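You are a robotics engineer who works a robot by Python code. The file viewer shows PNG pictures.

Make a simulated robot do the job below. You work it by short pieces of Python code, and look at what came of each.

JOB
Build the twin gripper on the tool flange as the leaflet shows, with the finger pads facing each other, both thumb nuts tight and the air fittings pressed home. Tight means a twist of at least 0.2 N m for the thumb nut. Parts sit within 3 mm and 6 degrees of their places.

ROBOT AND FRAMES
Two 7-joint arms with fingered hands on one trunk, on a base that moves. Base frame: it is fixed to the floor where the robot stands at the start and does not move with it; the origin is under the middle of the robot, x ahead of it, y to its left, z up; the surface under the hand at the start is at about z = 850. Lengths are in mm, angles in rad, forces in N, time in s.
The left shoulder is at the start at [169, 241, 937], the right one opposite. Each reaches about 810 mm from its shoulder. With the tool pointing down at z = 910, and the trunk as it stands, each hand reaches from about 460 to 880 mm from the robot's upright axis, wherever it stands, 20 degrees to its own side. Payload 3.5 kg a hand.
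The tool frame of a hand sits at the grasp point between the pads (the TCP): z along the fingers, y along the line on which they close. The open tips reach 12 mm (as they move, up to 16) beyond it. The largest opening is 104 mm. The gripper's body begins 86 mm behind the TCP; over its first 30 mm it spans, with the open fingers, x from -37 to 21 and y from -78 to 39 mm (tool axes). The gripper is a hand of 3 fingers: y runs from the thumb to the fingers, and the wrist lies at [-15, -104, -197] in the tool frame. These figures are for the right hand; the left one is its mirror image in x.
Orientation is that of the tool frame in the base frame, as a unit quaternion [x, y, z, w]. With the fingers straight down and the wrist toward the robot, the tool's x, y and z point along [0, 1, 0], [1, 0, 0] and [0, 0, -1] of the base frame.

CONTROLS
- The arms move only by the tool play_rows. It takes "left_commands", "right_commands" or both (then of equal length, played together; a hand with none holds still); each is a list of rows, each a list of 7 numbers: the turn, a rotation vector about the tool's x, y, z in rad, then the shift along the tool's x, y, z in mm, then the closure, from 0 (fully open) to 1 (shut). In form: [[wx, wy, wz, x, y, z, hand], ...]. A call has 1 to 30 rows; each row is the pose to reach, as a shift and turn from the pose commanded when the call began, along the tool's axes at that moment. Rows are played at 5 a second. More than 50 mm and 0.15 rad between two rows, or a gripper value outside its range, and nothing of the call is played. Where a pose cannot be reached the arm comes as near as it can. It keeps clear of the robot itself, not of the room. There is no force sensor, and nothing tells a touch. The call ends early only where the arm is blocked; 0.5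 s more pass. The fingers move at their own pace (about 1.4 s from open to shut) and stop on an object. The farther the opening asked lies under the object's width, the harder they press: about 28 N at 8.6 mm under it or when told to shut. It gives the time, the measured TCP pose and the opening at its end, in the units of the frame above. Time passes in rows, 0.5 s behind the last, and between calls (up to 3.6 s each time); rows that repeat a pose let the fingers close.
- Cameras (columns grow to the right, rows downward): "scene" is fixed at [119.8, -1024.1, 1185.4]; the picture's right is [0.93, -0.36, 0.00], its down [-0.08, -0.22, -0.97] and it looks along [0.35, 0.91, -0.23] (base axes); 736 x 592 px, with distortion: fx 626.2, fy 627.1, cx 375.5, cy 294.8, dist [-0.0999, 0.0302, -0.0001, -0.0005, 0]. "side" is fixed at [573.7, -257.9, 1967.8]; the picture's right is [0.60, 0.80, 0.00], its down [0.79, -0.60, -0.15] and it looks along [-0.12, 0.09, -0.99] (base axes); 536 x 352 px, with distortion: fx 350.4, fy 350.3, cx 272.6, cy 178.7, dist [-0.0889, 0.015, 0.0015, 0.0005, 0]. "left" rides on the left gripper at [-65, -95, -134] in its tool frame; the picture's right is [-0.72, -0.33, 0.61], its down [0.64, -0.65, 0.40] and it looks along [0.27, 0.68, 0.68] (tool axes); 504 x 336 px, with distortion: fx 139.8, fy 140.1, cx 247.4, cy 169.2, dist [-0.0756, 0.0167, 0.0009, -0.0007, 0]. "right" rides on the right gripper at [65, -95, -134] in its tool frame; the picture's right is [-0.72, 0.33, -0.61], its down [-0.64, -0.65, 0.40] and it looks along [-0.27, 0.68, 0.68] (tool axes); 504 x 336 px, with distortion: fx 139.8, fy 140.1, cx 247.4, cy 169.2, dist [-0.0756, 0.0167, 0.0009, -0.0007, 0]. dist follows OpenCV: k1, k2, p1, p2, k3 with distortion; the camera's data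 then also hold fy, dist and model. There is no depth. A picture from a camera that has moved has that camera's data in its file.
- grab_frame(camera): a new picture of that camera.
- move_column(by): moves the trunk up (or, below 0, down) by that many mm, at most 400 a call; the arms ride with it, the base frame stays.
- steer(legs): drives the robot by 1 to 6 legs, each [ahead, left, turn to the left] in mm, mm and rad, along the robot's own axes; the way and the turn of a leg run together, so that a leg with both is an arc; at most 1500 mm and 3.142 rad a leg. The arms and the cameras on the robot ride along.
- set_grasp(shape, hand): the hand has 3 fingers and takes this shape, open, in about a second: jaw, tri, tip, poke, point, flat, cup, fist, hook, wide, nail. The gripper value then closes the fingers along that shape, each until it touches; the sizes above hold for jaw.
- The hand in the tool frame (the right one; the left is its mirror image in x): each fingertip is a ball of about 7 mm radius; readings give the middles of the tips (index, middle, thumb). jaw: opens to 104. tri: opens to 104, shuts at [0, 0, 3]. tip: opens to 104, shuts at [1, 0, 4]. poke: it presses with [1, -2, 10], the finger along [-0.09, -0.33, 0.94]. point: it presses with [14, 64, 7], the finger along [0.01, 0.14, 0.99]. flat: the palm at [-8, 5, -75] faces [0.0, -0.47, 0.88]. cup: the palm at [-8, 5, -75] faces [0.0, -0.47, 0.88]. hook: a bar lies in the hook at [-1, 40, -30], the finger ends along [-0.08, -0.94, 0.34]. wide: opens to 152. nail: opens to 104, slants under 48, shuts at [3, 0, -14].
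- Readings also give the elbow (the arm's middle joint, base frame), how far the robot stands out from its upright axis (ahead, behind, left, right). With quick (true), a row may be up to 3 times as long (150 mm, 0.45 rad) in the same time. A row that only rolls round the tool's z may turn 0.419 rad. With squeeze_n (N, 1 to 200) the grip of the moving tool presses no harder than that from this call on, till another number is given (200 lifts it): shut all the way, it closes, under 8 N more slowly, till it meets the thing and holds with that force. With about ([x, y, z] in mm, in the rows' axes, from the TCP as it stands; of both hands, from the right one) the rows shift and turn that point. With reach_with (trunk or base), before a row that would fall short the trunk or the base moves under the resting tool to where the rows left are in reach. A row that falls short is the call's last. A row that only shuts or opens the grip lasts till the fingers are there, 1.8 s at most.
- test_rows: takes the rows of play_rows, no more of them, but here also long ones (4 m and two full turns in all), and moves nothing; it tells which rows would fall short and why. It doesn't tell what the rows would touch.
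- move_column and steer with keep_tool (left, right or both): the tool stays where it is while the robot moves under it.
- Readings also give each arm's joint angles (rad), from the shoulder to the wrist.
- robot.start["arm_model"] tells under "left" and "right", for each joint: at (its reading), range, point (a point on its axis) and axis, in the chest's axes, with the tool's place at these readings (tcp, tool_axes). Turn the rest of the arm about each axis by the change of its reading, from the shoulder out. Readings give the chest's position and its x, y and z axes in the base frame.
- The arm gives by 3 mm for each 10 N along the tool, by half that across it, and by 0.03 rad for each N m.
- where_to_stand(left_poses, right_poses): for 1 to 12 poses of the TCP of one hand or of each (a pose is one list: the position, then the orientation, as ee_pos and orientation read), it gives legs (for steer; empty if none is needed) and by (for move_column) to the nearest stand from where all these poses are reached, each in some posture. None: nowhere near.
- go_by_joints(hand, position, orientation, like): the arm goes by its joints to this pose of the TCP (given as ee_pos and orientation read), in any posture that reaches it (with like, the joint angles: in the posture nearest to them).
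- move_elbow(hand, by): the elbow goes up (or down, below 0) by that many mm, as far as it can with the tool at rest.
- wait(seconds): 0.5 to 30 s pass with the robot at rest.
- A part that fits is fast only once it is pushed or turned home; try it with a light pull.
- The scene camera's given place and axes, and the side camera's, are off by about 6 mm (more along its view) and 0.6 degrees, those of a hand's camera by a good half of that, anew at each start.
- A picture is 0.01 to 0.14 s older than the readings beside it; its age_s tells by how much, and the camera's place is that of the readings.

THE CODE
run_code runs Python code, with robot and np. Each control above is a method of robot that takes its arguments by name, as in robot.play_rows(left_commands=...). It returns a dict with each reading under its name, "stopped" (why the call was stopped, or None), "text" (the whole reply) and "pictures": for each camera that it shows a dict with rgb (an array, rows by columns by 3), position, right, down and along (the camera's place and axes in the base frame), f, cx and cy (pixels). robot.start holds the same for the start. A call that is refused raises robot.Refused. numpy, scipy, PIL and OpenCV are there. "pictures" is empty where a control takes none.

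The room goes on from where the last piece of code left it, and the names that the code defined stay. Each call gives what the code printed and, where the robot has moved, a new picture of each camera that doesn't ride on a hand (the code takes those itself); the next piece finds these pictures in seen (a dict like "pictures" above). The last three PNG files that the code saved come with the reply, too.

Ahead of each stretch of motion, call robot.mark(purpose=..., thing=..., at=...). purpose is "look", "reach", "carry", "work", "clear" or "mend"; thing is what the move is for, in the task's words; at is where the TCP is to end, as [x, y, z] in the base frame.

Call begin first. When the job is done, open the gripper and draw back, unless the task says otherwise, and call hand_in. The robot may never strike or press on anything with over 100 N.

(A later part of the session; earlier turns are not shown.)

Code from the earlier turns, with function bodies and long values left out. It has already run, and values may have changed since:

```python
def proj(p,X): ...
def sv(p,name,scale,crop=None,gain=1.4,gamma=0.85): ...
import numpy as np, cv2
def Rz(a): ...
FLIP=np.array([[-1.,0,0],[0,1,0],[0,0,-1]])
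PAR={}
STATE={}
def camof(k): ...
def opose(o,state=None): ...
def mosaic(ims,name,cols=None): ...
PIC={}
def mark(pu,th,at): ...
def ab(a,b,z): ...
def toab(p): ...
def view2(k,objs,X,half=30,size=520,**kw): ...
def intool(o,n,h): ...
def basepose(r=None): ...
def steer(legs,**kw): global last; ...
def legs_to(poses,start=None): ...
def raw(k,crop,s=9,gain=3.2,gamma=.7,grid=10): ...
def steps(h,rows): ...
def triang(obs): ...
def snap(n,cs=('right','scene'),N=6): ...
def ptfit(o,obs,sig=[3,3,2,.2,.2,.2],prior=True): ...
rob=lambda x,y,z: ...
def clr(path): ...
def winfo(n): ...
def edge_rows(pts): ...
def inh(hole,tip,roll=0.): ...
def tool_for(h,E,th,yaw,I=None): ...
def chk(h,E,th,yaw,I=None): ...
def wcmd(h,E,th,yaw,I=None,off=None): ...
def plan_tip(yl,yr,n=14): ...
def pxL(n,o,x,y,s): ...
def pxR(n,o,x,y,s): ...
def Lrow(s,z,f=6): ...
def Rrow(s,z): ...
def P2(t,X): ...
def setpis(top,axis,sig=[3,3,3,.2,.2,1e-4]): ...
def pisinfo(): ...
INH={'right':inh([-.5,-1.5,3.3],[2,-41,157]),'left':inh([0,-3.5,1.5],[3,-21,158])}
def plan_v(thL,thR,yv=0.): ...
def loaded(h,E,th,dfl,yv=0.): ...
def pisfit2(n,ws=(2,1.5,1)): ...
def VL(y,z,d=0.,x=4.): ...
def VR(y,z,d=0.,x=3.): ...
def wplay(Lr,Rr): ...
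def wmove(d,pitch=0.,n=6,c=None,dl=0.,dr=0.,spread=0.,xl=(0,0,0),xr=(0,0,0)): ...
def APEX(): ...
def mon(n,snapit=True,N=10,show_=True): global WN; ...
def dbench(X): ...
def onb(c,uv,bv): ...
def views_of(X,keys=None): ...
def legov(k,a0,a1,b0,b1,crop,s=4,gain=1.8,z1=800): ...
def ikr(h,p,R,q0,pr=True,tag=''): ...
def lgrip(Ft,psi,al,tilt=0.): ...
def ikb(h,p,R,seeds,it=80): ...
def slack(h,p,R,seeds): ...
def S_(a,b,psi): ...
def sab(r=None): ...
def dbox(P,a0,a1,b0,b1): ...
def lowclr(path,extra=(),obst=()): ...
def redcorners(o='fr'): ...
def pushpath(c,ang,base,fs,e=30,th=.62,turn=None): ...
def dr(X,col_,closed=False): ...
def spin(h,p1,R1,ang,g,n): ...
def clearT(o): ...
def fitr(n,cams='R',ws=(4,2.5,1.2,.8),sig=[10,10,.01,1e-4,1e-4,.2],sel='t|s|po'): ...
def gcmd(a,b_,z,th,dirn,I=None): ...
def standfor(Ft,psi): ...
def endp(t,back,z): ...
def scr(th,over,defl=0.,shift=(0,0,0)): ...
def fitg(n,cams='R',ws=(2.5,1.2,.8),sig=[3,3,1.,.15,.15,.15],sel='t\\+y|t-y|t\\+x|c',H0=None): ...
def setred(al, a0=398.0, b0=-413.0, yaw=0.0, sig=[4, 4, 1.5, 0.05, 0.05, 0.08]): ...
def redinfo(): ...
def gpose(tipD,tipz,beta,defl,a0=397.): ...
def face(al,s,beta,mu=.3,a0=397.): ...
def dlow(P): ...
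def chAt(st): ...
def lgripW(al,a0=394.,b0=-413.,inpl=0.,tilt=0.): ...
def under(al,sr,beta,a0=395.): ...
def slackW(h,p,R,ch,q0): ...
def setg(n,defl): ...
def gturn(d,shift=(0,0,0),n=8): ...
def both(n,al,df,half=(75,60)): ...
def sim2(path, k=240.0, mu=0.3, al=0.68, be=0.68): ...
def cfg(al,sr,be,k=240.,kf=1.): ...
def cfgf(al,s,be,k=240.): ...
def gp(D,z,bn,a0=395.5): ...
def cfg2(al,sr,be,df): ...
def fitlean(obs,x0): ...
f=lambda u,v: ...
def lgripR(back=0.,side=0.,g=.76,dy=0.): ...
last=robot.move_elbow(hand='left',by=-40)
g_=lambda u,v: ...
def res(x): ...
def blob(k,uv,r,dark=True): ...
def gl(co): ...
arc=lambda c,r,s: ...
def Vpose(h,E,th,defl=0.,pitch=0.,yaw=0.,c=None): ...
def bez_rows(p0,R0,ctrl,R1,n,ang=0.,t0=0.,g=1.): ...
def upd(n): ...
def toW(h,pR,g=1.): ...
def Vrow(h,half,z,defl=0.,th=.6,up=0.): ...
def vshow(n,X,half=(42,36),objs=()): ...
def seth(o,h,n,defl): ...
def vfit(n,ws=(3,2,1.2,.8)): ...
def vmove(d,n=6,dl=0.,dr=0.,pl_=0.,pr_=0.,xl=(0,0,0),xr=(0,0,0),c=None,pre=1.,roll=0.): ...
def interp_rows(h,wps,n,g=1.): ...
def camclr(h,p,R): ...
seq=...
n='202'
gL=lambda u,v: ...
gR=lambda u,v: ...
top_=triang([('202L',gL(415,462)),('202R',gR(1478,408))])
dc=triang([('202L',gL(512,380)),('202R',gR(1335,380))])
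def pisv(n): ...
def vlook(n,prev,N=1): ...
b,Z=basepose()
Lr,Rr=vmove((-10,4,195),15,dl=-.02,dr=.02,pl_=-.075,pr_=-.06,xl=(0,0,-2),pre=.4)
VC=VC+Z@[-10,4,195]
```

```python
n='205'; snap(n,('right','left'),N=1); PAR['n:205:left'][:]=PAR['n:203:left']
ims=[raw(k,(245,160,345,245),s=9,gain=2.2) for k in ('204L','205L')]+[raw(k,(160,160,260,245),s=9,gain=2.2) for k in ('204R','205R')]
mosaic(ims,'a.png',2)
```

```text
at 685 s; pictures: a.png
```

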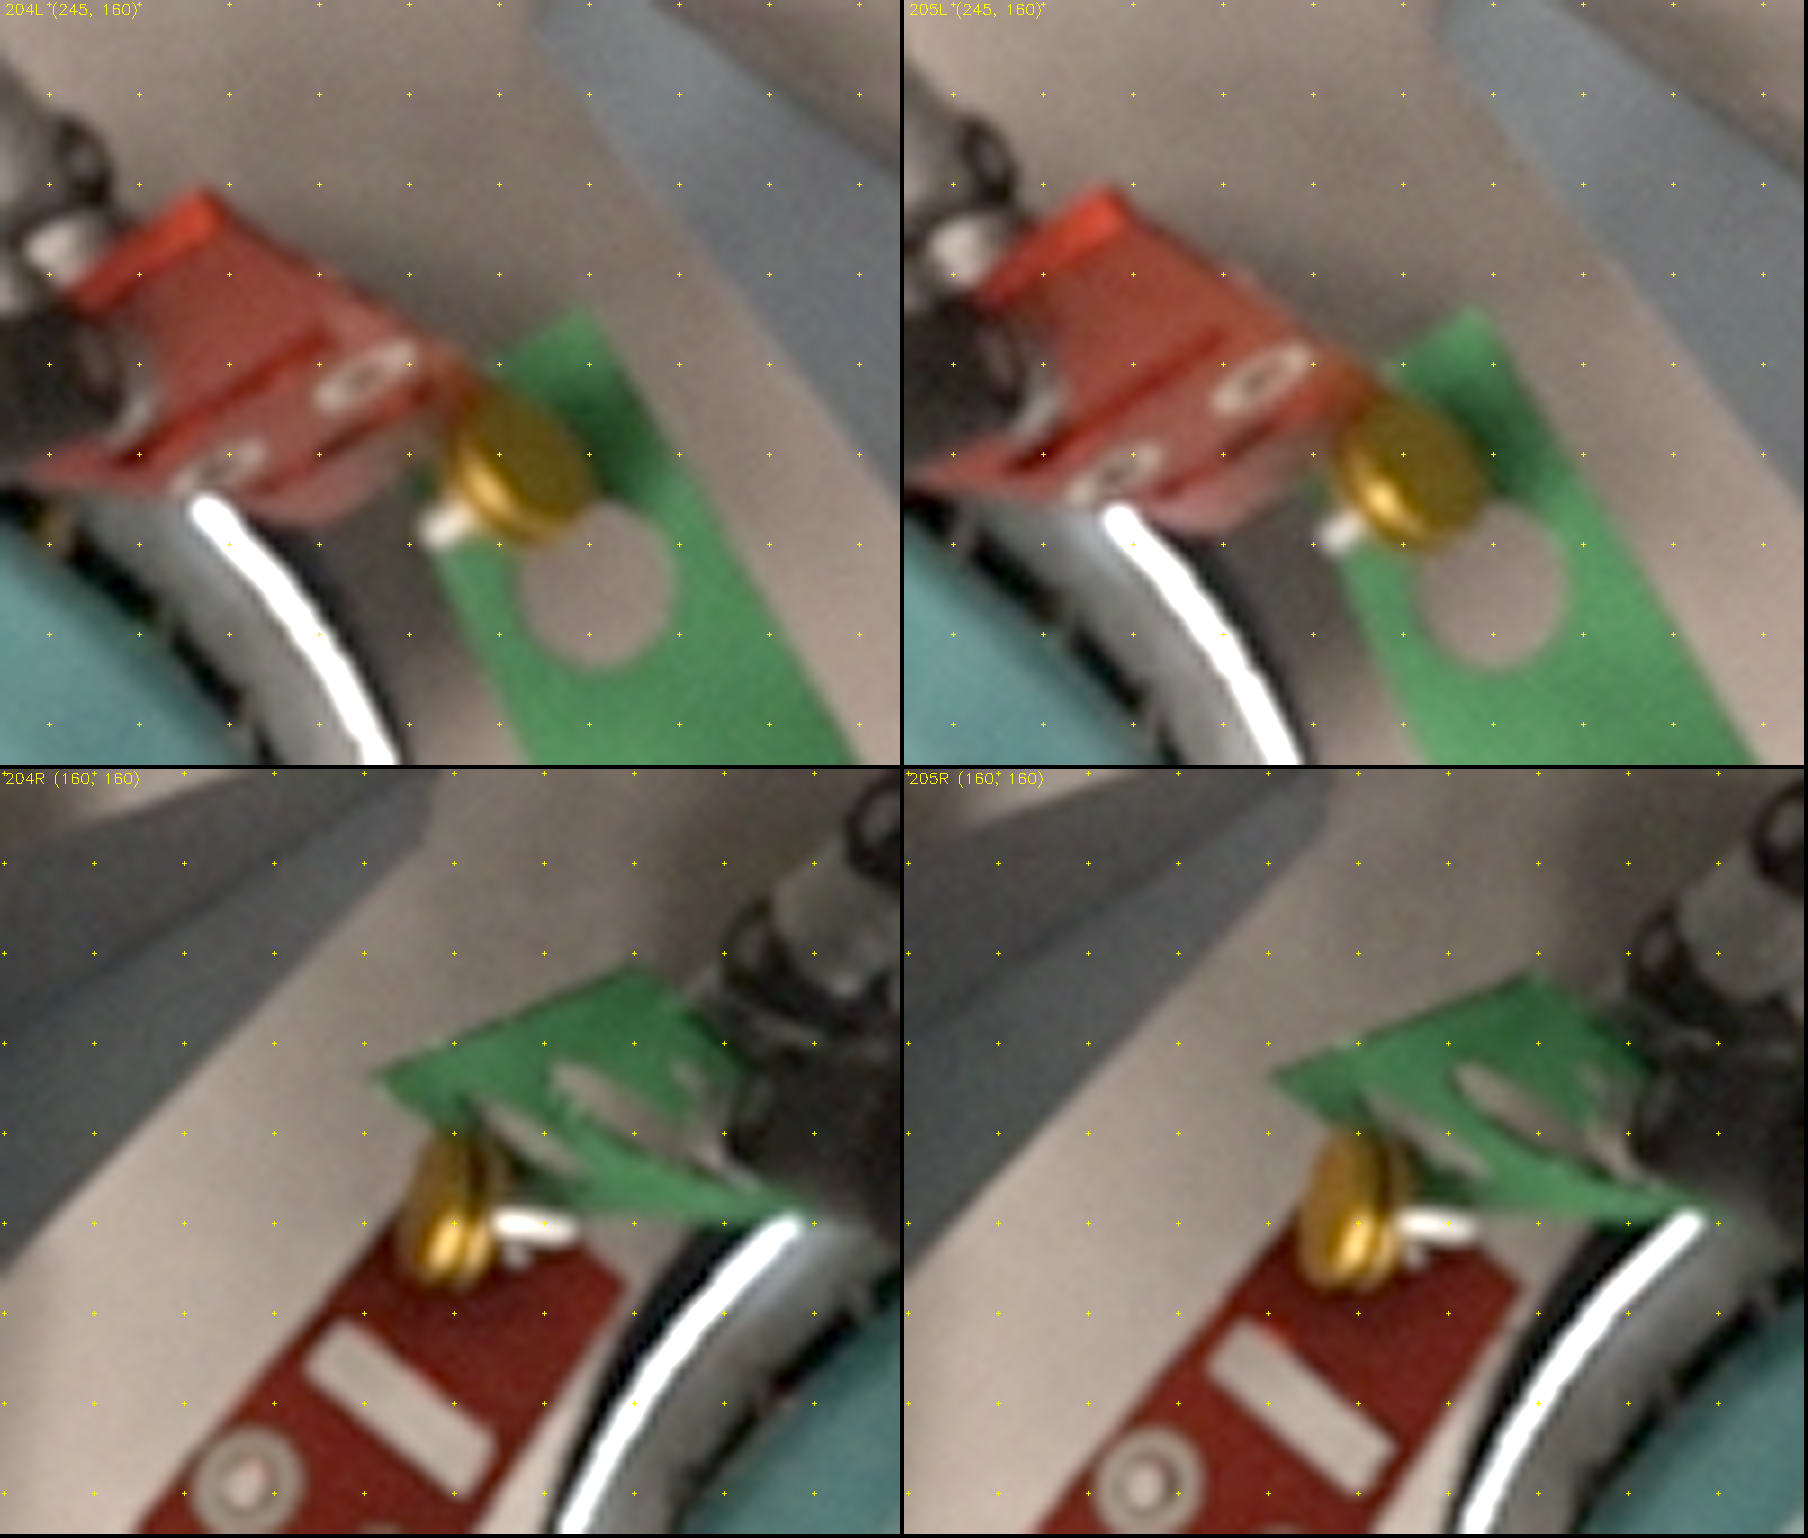

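```python
v=[k for k,u in views_of(ab(520,650,541)) if k[-1] in 'LR']; print(v)
mosaic([sv(PIC['205L'],None,1.9,None,1.6,.8),sv(PIC['205R'],None,1.9,None,1.6,.8),sv(PIC['200L'],None,1.9,None,1.6,.8),sv(PIC['200R'],None,1.9,None,1.6,.8)],'a.png',2)
```

```text
['0L', '1L', '2R', '3R', '4R', '5R', '6R', '7R', '8R', '10R', '11R', '12R', '13R', '14R', '15R', '16R', '17R', '18R', '19R', '20R', '26R', '27R', '28R', '29R', '30R', '31R', '36R', '37R', '38R', '42R', '43R', '44R', '45R', '46R', '47R', '48R', '49R', '50R', '51R', '61L', '62L', '63L', '64L', '65L', '66L', '67L', '68L', '69R', '70R', '71R', '72R', '73R', '74R', '75R', '76R', '77R', '78R', '79R', '80R', '81R', '82R', '83R', '88L', '89L', '90L', '91L', '92L', '93R', '94R', '95R', '96R', '97R', '100L', '100R', '101L', '101R', '102L', '102R', '103L', '103R', '104L', '104R', '110R', '111R', '112R', '113R', '114R', '115R', '116R', '121R', '122R', '123R', '124R', '125R', '126R', '127R', '131R', '132R', '133R', '134R', '137R', '138R', '139R', '140R', '140L', '141R', '142R', '143R', '146L', '148R', '149R', '150R', '151R', '152R', '156L', '157R', '158R', '159R', '160R', '160L', '161R', '161L']
at 685 s; pictures: a.png
```

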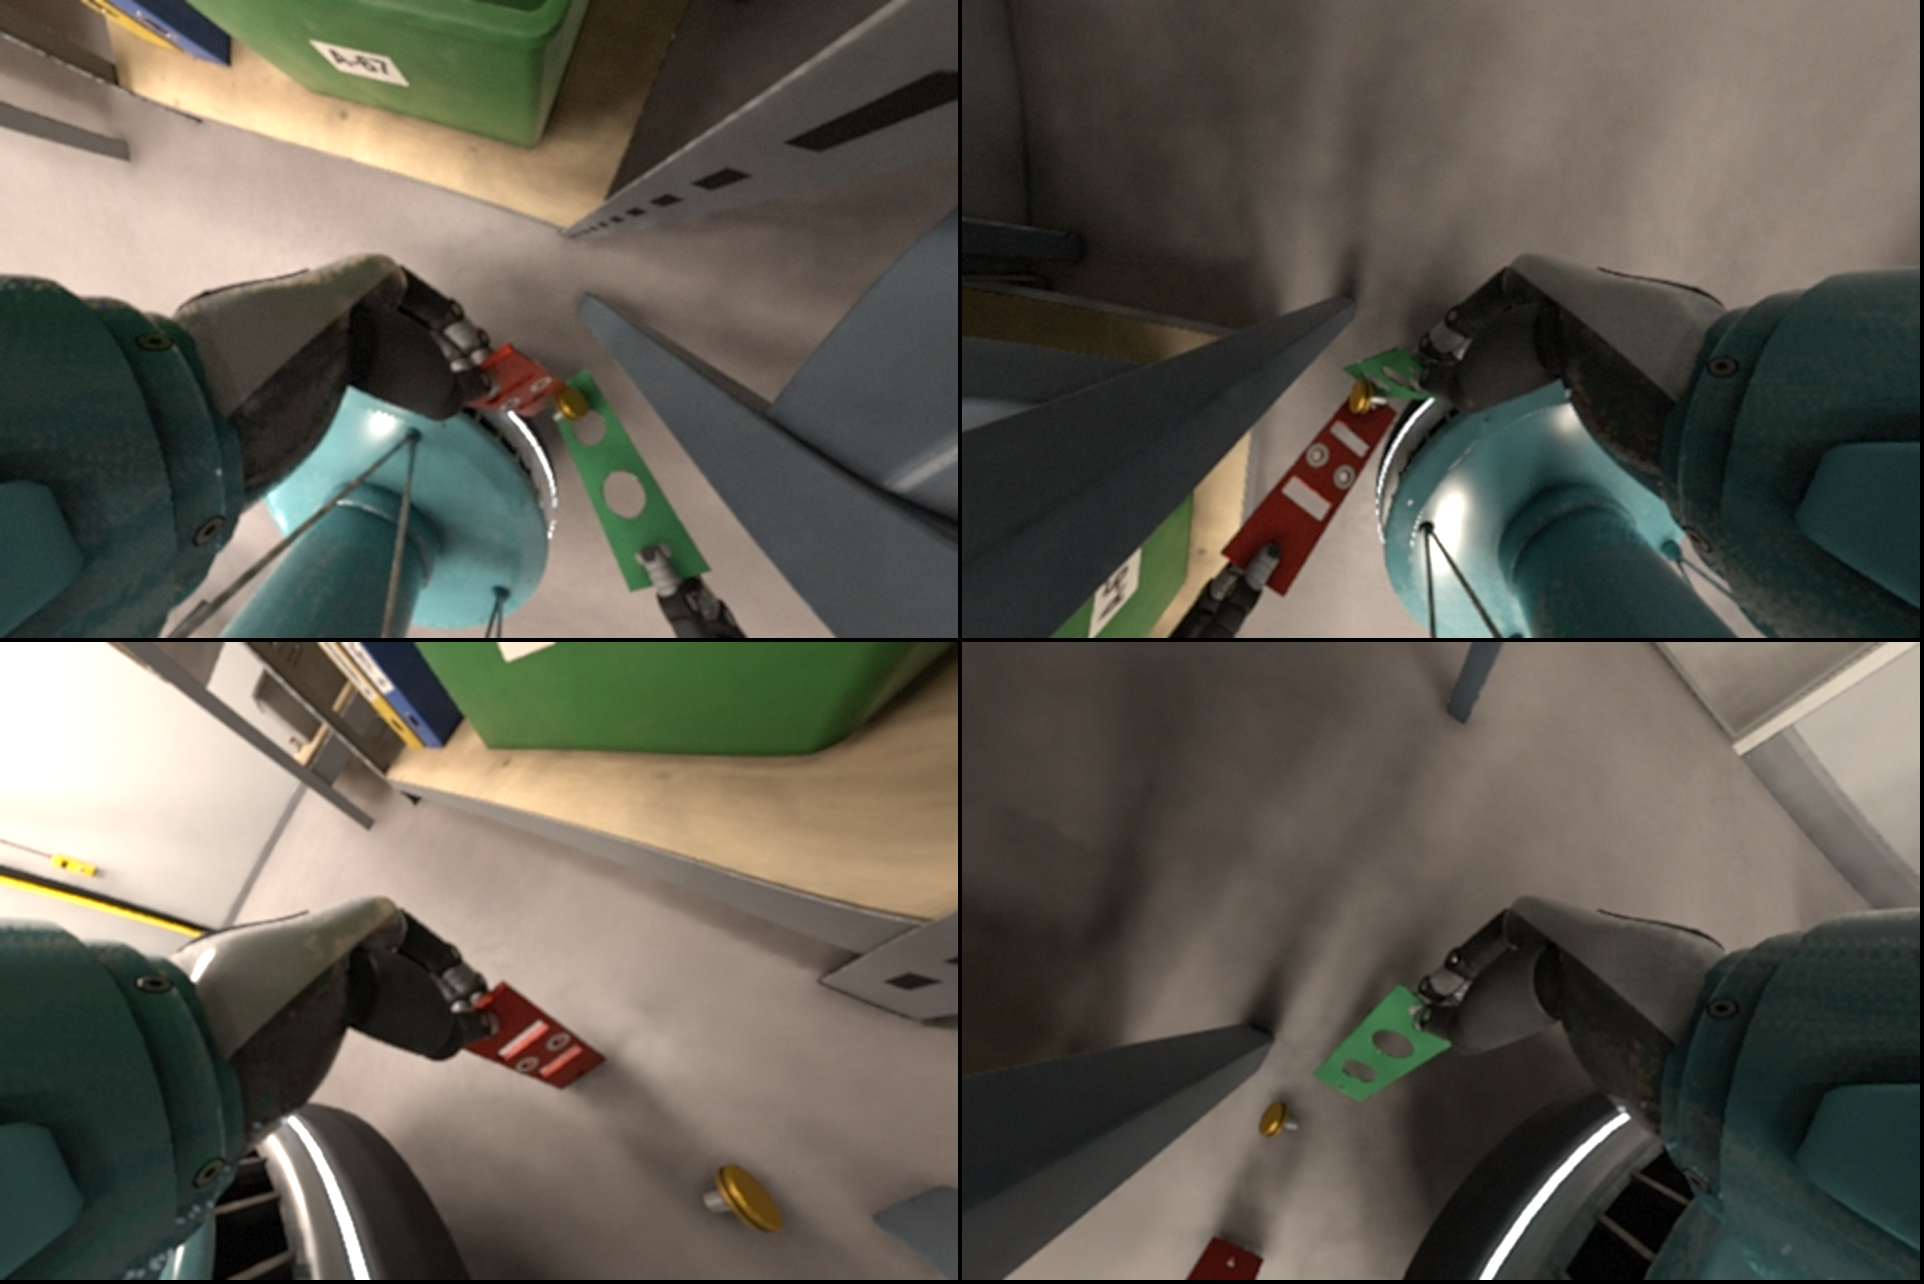

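```python
n='205'
gL=lambda u,v:np.array([245+(u-904)/9-.5,160+v/9-.5]); gR=lambda u,v:np.array([160+(u-904)/9-.5,160+(v-769)/9-.5])
for o,h,H0 in (('rgr','right',[0,-5,0]),('lred','left',[-2,-3.4,0])):
    pl_,Rl=intool(o,n,h); PAR['o:'+o][:3]+=FLIP.T@(np.array(H0)-(pl_-73*Rl[:,0]))
pg,Rg=opose('rgr',n); pr2,Rr2=opose('lred',n); b,Z=basepose(); sg=np.sign(Rg[:,1]@Z[:,0]); sr=np.sign(Rr2[:,1]@Z[:,0]); print(sg,sr)
ptfit('rgr',[('205L',(85,28*sg,0),gL(1478,303)),('205L',(30,0,0),gL(1492,587)),('205R',(85,28*sg,0),gR(1267,1077)),('205R',(-85,28*sg,0),gR(1530,968))],sig=[2,2,2,.2,.2,.2])
ptfit('lred',[('205R',(85,-28*sr,0),gR(1528,1287)),('205R',(0,16*sr,1),gR(1148,1482)),('205R',(30,0,0),gR(1300,1408)),('205L',(0,16*sr,1),gL(1262,380)),('205L',(0,-16*sr,1),gL(1113,474))],sig=[2,2,2,.2,.2,.2])
vfit(n,ws=(1.5,1.2,.8)); X=pisv(n); print(((X-b)@Z).round(1))
pg,Rg=opose('rgr',n); vshow(n,pg+55*Rg[:,0]+12*Rg[:,2],half=(50,42),objs=['lred','rgr'])
```

```text
-1.0 1.0
rgr [ -0.25   11.934 -70.049   1.833  -0.18   -1.683] [ 0.1  1.8 -2.1  0.2 -2.3 -1.  -0.5 -0.2  0.3  1.8  0.9  0.4 -0.6 -0.3]
lred [ -2.583   5.187 -69.175   1.707  -0.092  -1.722] [-0.1  0.2 -0.9 -0.8  0.2 -1.1 -0.1  0.  -0.4 -0.2 -3.1 -1.1  1.5 -0.   0.6 -0.1]
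lred edge [[266.6, -2.9, 231.8], [322.2, -9.1, 228.5]] th 0.669 pitch -0.146 | lred hole [-2.7 -7.3 -1.4] tip [  9.6  18.7 154. ] roll 0.045
rgr edge [[293.6, 0.8, 218.8], [349.4, -1.0, 222.5]] th 0.593 pitch 0.087 | rgr hole [-0.1 -2.9  0.3] tip [ -0.7  35.1 153.7] roll -0.017
red edge over gasket face [ 4.3 -3.1] up it [14.7 11.5] | gasket edge over red face [-12.3 -11.5] up it [-4.7  3.4] nL [-2.449 -0.075 -1.11  -0.02  -0.013  0.008]
piston from edge middle [ 9.6 -2.9 34. ] groove pitch 0.051 apex z 225
[317.5  -6.  259.4]
at 685 s; pictures: a.png
```

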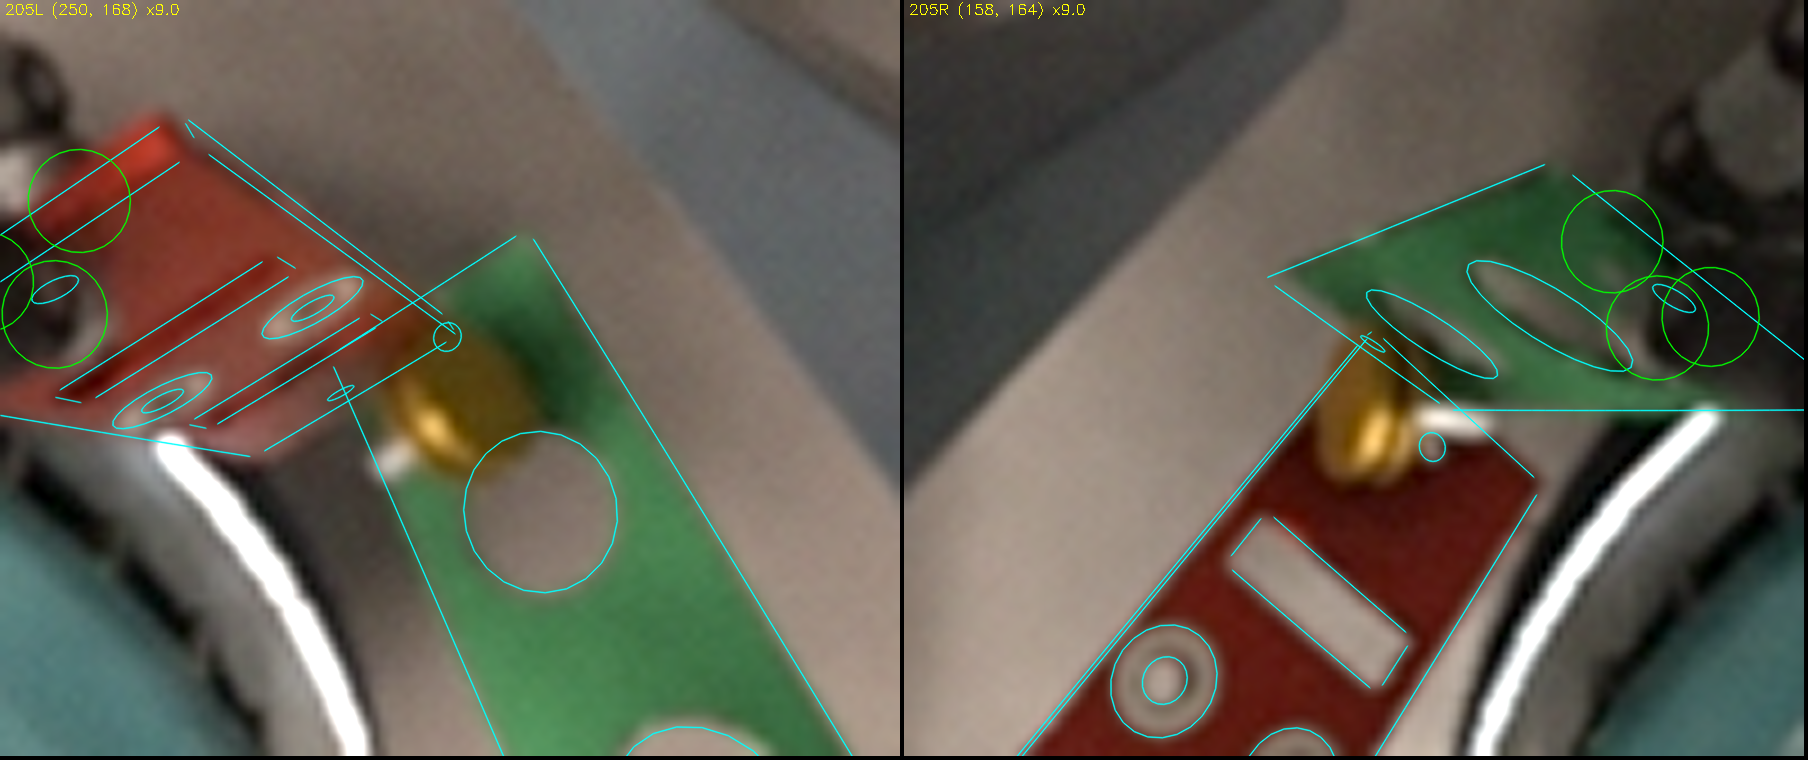

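```python
import inspect
pg,Rg=opose('rgr','205'); vshow('205',pg+70*Rg[:,0]+12*Rg[:,2],half=(70,60))
```

```text
at 685 s; pictures: a.png
```

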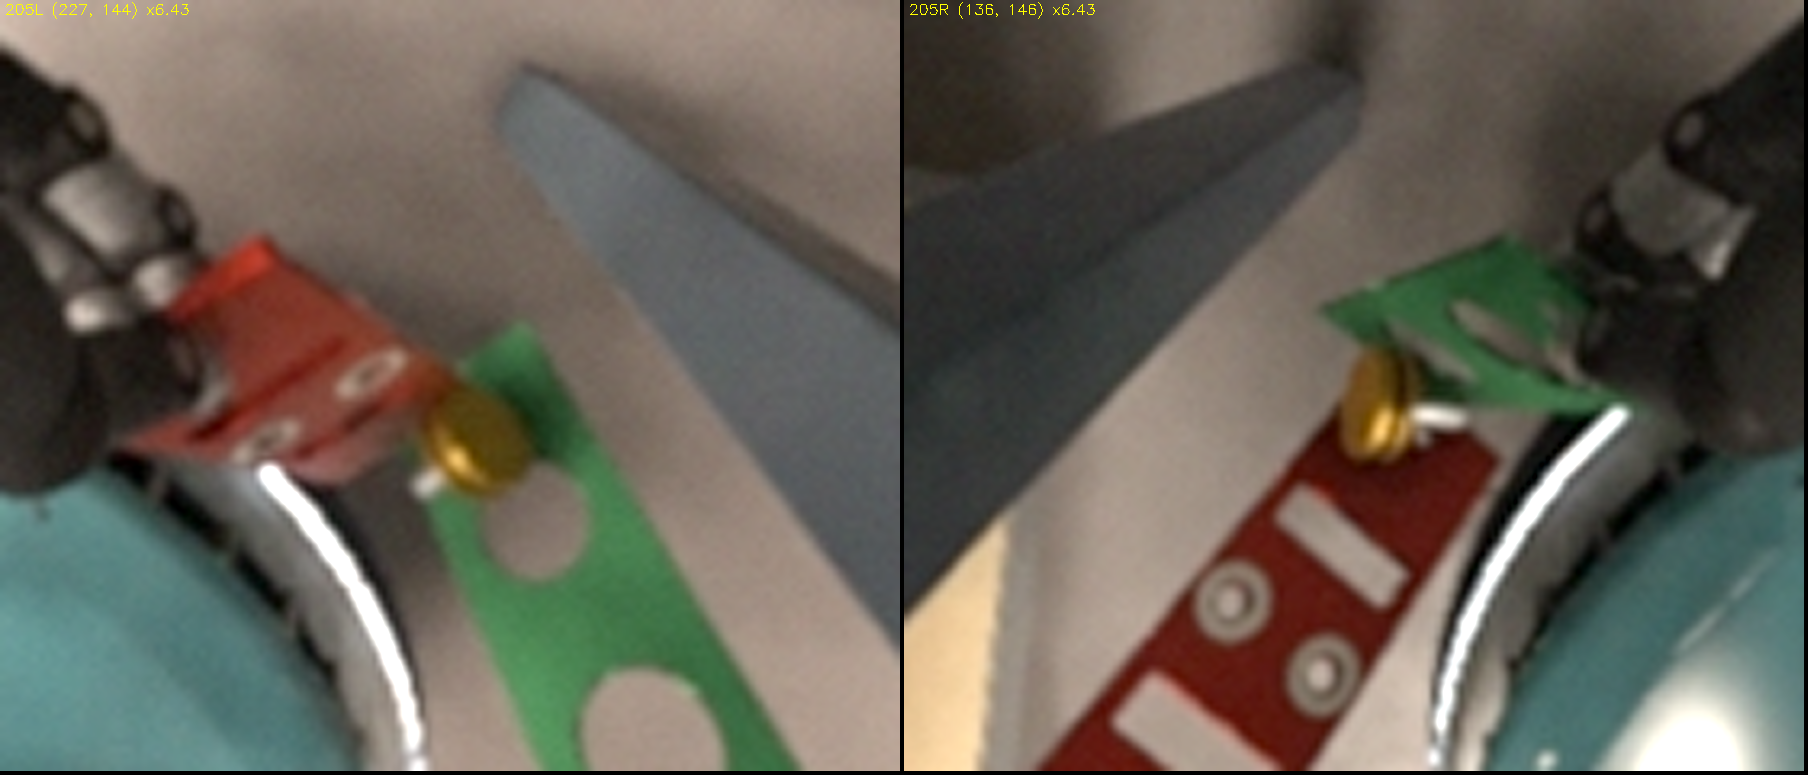

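```python
print(STATE['205']['r']['time'])
vlook('206','205')
pg,Rg=opose('rgr','206')
mosaic([view2(k,[],pg+70*Rg[:,0]+12*Rg[:,2],half=(45,32),size=900,gain=2,lines=False,pts=False) for k in ('205L','205R')],'a.png')
mosaic([view2(k,[],pg+70*Rg[:,0]+12*Rg[:,2],half=(45,32),size=900,gain=2,lines=False,pts=False) for k in ('206L','206R')],'b.png')
```

```text
683.2
lred edge [[266.4, -2.8, 231.5], [322.0, -8.7, 228.0]] th 0.672 pitch -0.146 | lred hole [-2.8 -7.2 -0.9] tip [  9.   18.6 154.5] roll 0.037
rgr edge [[292.1, -0.3, 217.2], [348.0, -3.5, 219.7]] th 0.578 pitch 0.082 | rgr hole [-1.1 -2.5  1. ] tip [ -2.3  37.9 153.7] roll 0.014
red edge over gasket face [ 5.1 -0.4] up it [15.1 11.5] | gasket edge over red face [-12.  -10.3] up it [-6.6 -0.3] nL [-2.146  0.8   -1.403 -0.021 -0.011  0.006]
piston from edge middle [ 9.5 -2.6 34.3] groove pitch 0.018 apex z 224
at 685 s; pictures: a.png, b.png
```

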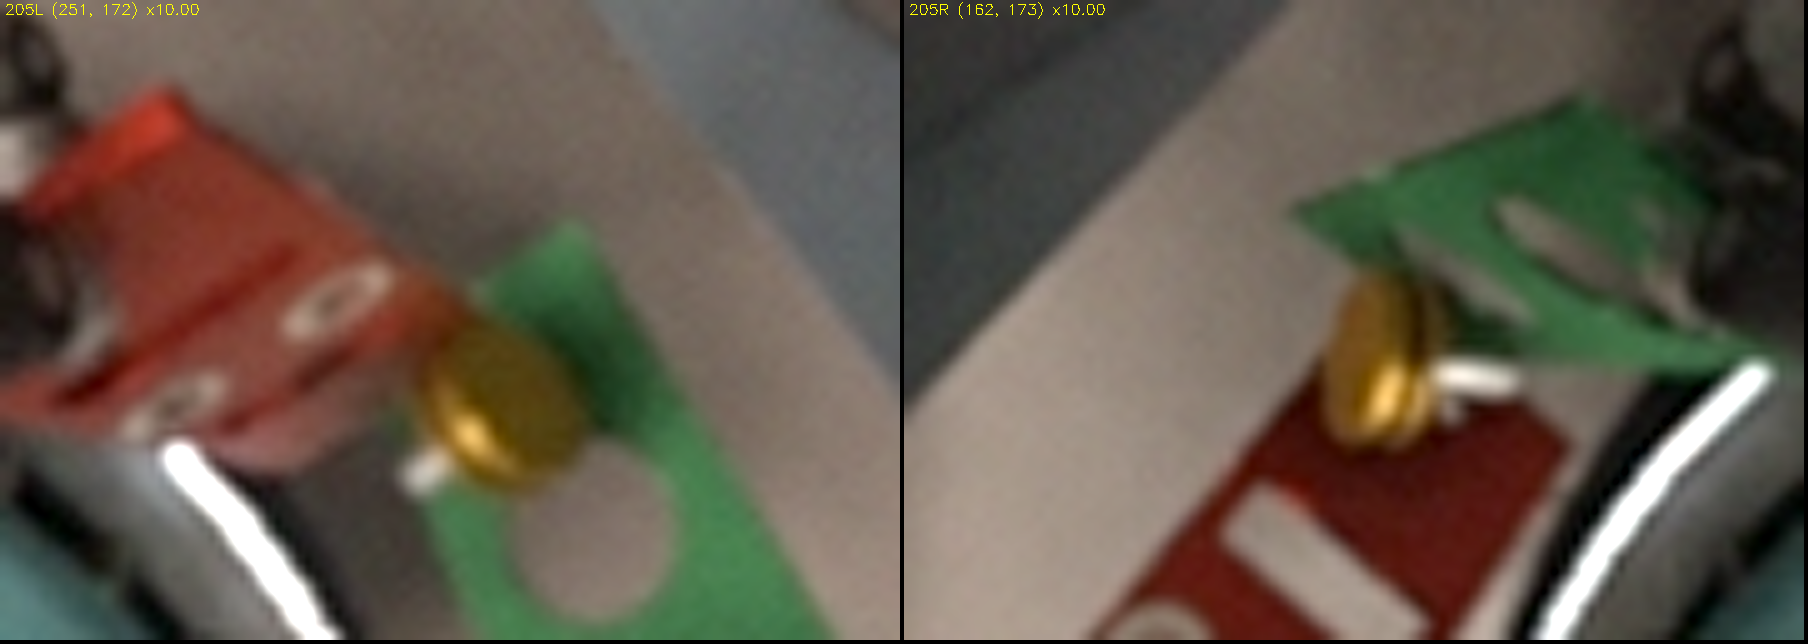

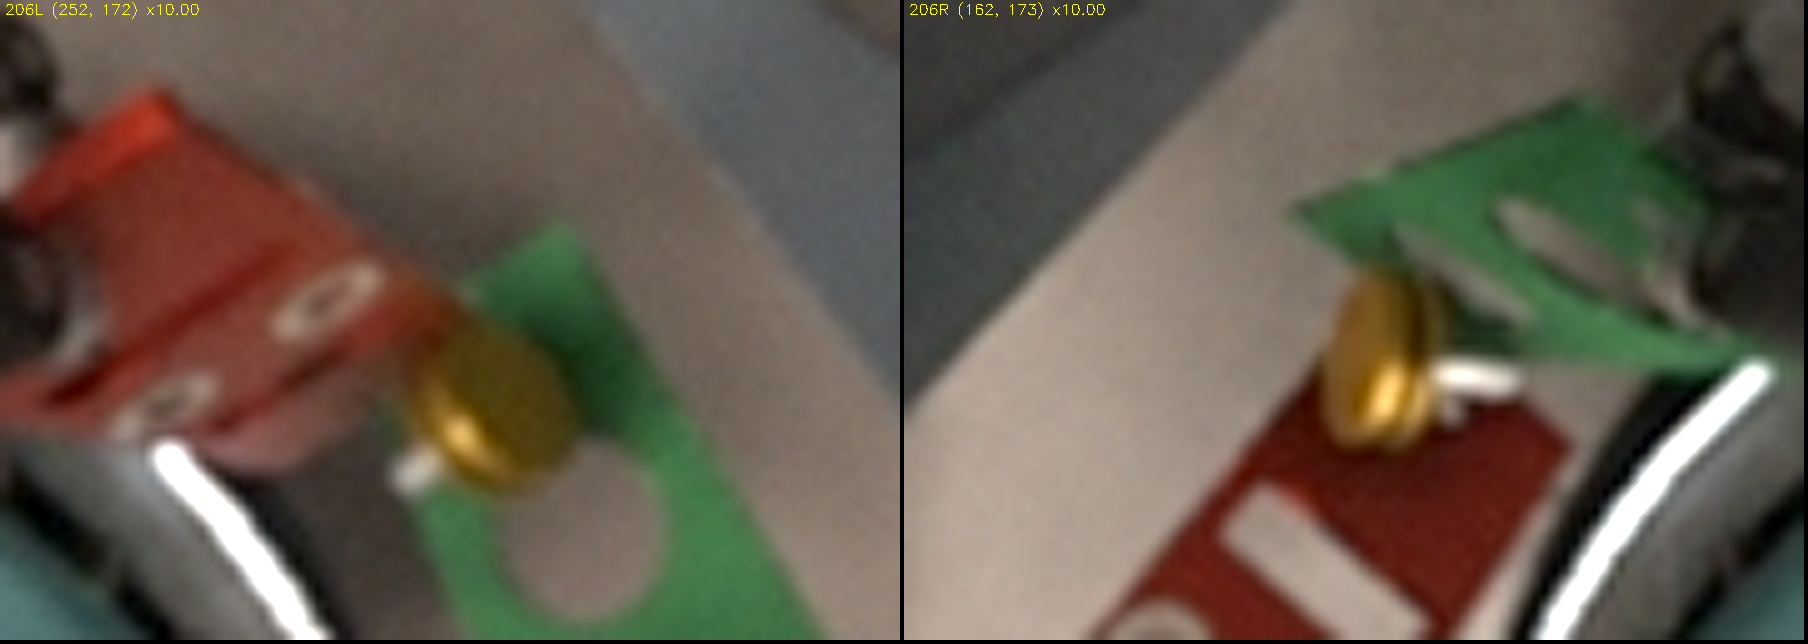

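```python
b_,Z_=basepose()
Lr,Rr=vmove((0,0,0),n=6,pl_=.09,xl=(14,0,0),c=VC)
mark('mend','piston in the scoop: centre the two plates',Lr[-1][0])
wplay(Lr,Rr)
vlook('207','206')
```

```text
t 686.8 L [[-5.7, 5.0, 3.8], [7.0, 4.8, 3.6], [0.0, -6.8, 2.3]] R [[7.9, 0.7, 3.6], [-8.5, 1.7, 3.0], [-0.3, -7.8, 2.2]] [[0.6, -1.0, -0.6], [-0.0, 1.9, 1.3]]
lred edge [[275.3, -0.1, 225.9], [330.7, -8.2, 227.0]] th 0.635 pitch -0.088 | lred hole [-3.2 -9.9  0.1] tip [ 12.3  20.8 154.3] roll 0.064
rgr edge [[291.6, -1.9, 216.4], [347.5, -4.3, 219.1]] th 0.564 pitch 0.075 | rgr hole [-0.4 -3.1  0.3] tip [ -1.6  39.3 152.5] roll -0.003
red edge over gasket face [6.5 0.8] up it [8.1 9.8] | gasket edge over red face [-6.3 -9.9] up it [-7.6 -2.9] nL [-3.475  0.656 -1.5   -0.019 -0.006  0.011]
piston from edge middle [ 4.7 -3.5 36.6] groove pitch 0.106 apex z 222
at 687 s; pictures: scene, side, a.png
```

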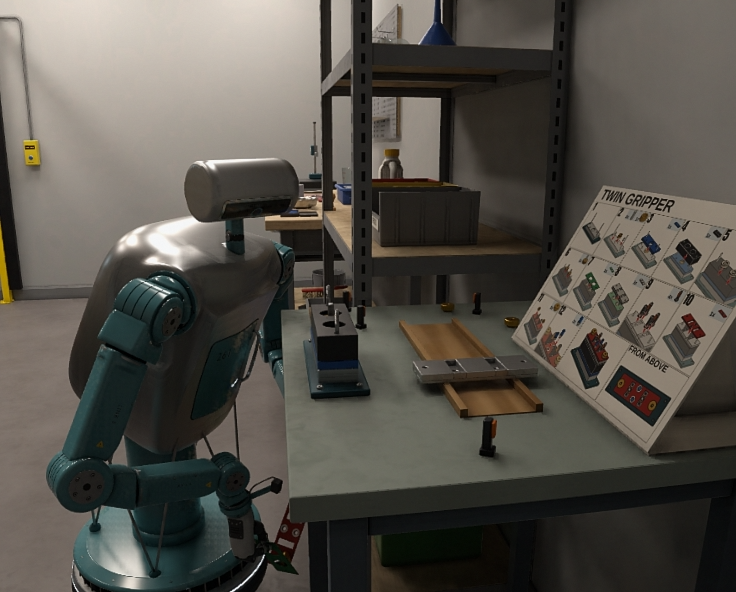

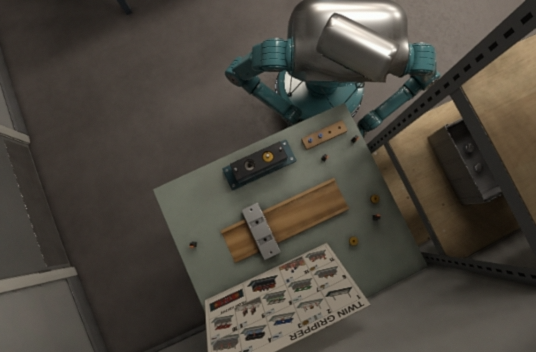

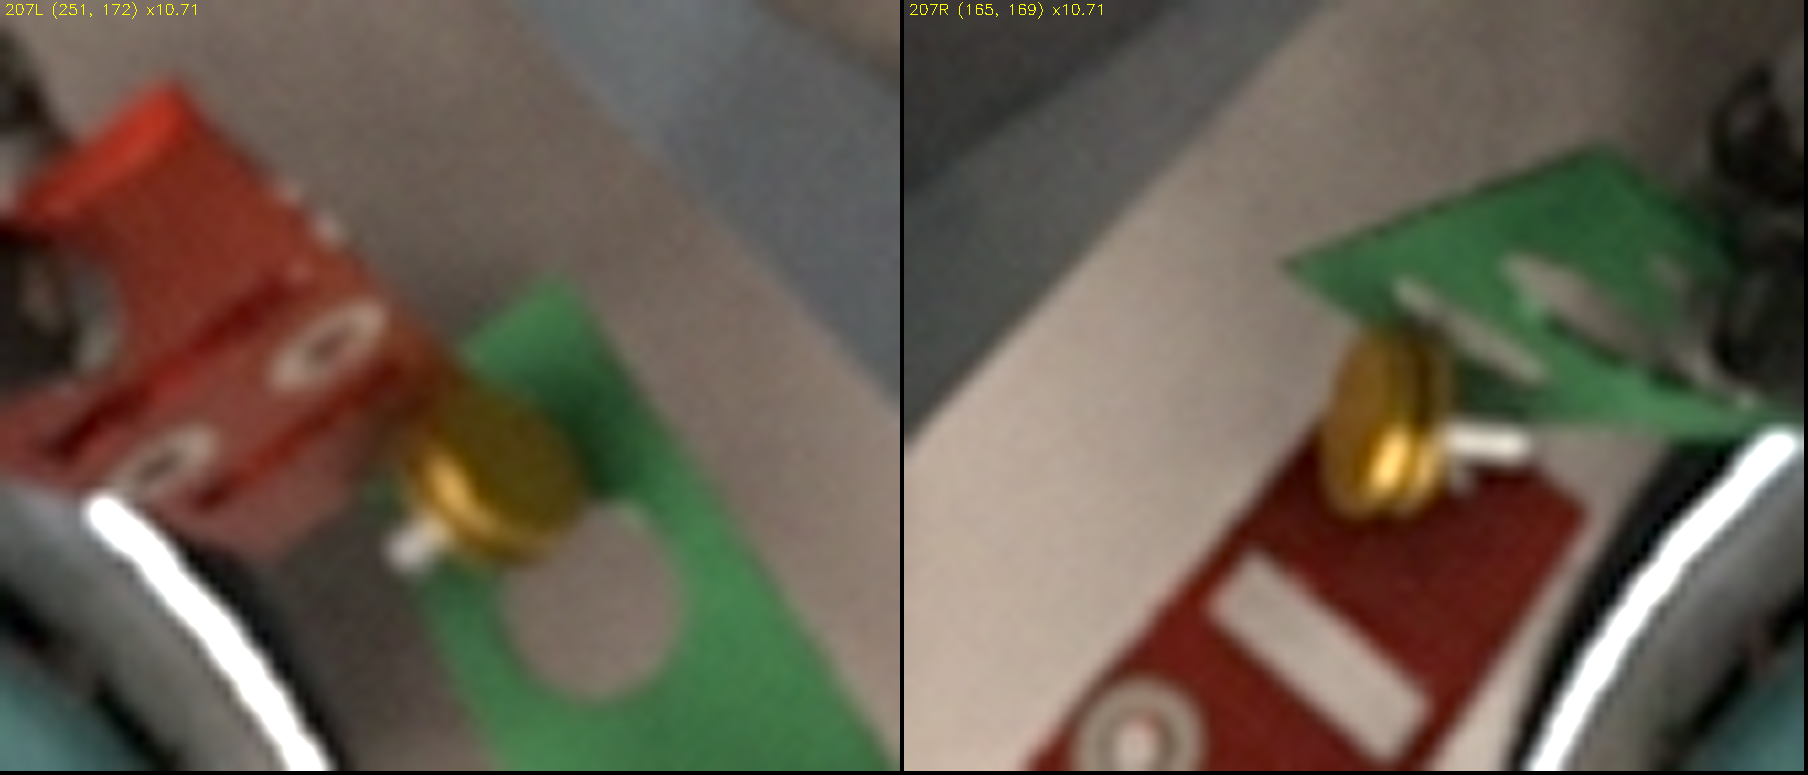

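```python
b_,Z_=basepose()
for c in 'LR': print(c,((np.array(PIC['207'+c]['position'])-b_)@Z_).round(0) if 'position' in PIC['207'+c] else PIC['207'+c].keys())
print(sab(), last['stands out'], last['left_elbow'], last['right_elbow'])
```

```text
L [376. 129. 510.]
R [ 365. -128.  512.]
[ 44.    412.2    -0.454] [391.0, 240.0, 452.0, 459.0] [459.8, 612.0, 636.9] [-8.1, 15.0, 639.7]
at 687 s; pictures: none, as the robot has not moved
```

```python
b_,Z_=basepose()
ptsR={'camL':((376,129,510),25),'camR':((365,-128,512),25),'V':((350,0,222),10),'tL':((340,95,350),40),'tR':((335,-95,350),40)}
for h in ('left','right'): ptsR['el'+h]=(tuple((np.array(last[h+'_elbow'])-b_)@Z_),65)
print(ptsR)
def dpost(X):
    a,b,z=toab(X); return dbox((a,b),495,930,287,1200)
for way in ([(-85,-300,0)],[(-70,250,-.38),(-75,-300,0)],[(-45,300,-.42),(-75,50,-.25),(-75,-300,0)]):
    L,path=legs_to([S_(*w) for w in way]); o={}
    for k,(X,r) in ptsR.items():
        o[k]=round(min(min(dlow(np.array([x,y,0])+Rz(hd)@np.array(X)),dpost(np.array([x,y,0])+Rz(hd)@np.array(X)))-r for x,y,hd in path))
    print(way,np.round(L,2).tolist(),o,lowclr(path))
for a0 in (-60,-75,-90):
    print(a0,[round(a0+X[0]+r) for k,(X,r) in ptsR.items()])
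```

```text
{'camL': ((376, 129, 510), 25), 'camR': ((365, -128, 512), 25), 'V': ((350, 0, 222), 10), 'tL': ((340, 95, 350), 40), 'tR': ((335, -95, 350), 40), 'elleft': ((np.float64(122.78552740553549), np.float64(375.5216162349972), np.float64(636.9)), 65), 'elright': ((np.float64(125.59811869780502), np.float64(-382.9844808599587), np.float64(639.7)), 65)}
[(-85, -300, 0)] [[34.91, -729.21, 0.45]] {'camL': -15, 'camR': 66, 'V': 18, 'tL': -5, 'tR': 39, 'elleft': 111, 'elright': 328} {'chest': 33, 'base_leg': 139, 'wall': 629, 'hand_leg': 999, 'base_obj': 999}
[(-70, 250, -0.38), (-75, -300, 0)] [[-38.54, -194.52, 0.07], [99.56, -544.32, 0.38]] {'camL': 11, 'camR': 65, 'V': 18, 'tL': 21, 'tR': 39, 'elleft': 111, 'elright': 331} {'chest': 35, 'base_leg': 139, 'wall': 629, 'hand_leg': 999, 'base_obj': 999}
[(-45, 300, -0.42), (-75, 50, -0.25), (-75, -300, 0)] [[-33.15, -139.33, 0.03], [53.92, -246.26, 0.17], [43.75, -348.18, 0.25]] {'camL': 8, 'camR': 65, 'V': 18, 'tL': 23, 'tR': 39, 'elleft': 111, 'elright': 331} {'chest': 35, 'base_leg': 139, 'wall': 629, 'hand_leg': 999, 'base_obj': 999}
-60 [341, 330, 300, 320, 315, 128, 131]
-75 [326, 315, 285, 305, 300, 113, 116]
-90 [311, 300, 270, 290, 285, 98, 101]
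at 687 s; pictures: none, as the robot has not moved
```

```python
way=[(-85,285,-.42),(-80,-300,0)]
L,path=legs_to([S_(*w) for w in way]); o={}
for k,(X,r) in ptsR.items():
    o[k]=round(min(min(dlow(np.array([x,y,0])+Rz(hd)@np.array(X)),dpost(np.array([x,y,0])+Rz(hd)@np.array(X)))-r for x,y,hd in path))
print(np.round(L,2).tolist(),o)
if min(o.values())>=17:
    Lr,Rr=vmove((0,0,0),n=3,xl=(2,-1.8,2.6))
    mark('mend','carry the fallen piston back to the bench',ab(225,-300,350))
    wplay(Lr,Rr)
    steer(L)
    vlook('208','207'); print(sab())
```

```text
[[-63.04, -169.85, 0.03], [127.78, -575.33, 0.42]] {'camL': 29, 'camR': 66, 'V': 18, 'tL': 34, 'tR': 39, 'elleft': 111, 'elright': 331}
t 688.0 L [[-9.2, 3.7, 3.8], [9.9, 4.8, 3.9], [-1.5, -7.5, 1.4]] R [[7.9, 0.7, 3.6], [-8.5, 1.7, 3.0], [-0.3, -7.8, 2.2]] [[-0.7, -0.8, -1.0], [-0.0, 1.8, 1.4]]
t=693.1 stop=None pos=[ 138.7 -434.1  348. ] yaw=-1.779 tilt=[0.23  0.708] gap=0.0 tips=[[9.8, -0.4, 3.0], [-8.5, 1.7, 3.0], [-0.3, -7.8, 2.2]]
  q=[0.192, 0.572, -0.874, 2.011, 0.166, -1.19, 2.578] elbow=[-105.7, -683.1, 639.9] chest=[23.0, -316.8, 906.8] base=[-148.2, -280.6, -0.217]
  read-cmd=[-0.8  1.6  1.4] rot=[ 0.006  0.001 -0.016]
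t=693.1 stop=None pos=[ 183.3 -254.7  350.1] yaw=1.289 tilt=[-0.157 -0.717] gap=0.0 tips=[[-9.2, 3.6, 2.6], [7.9, 5.5, 3.6], [0.2, -8.1, 1.9]]
  q=[0.176, 0.536, -0.782, 2.007, 0.223, -1.25, 2.403] elbow=[57.5, 60.5, 633.0] chest=[23.0, -316.8, 906.8] base=[-148.2, -280.6, -0.217]
  read-cmd=[-0.3 -1.  -1. ] rot=[ 0.018 -0.005  0.001]
[393.0, 240.0, 451.0, 459.0]
lred edge [[270.3, 0.4, 231.1], [325.4, -9.3, 229.0]] th 0.666 pitch -0.174 | lred hole [-1.8 -6.  -0.9] tip [ 23.3  19.4 153.1] roll 0.045
rgr edge [[294.3, -1.6, 216.6], [350.2, -4.6, 217.8]] th 0.548 pitch 0.056 | rgr hole [ 2.2 -5.2  0.5] tip [ -1.5  39.7 152. ] roll 0.023
red edge over gasket face [8.4 1. ] up it [12.5 13.2] | gasket edge over red face [-10.3 -13.4] up it [-9.2 -2.5] nL [ 0.061 -1.203 -1.999 -0.014 -0.007  0.012]
piston from edge middle [ 6.5 -2.5 34.9] groove pitch 0.072 apex z 224
[ -85.1   -305.7     -0.002]
at 694 s; pictures: scene, side, a.png
```

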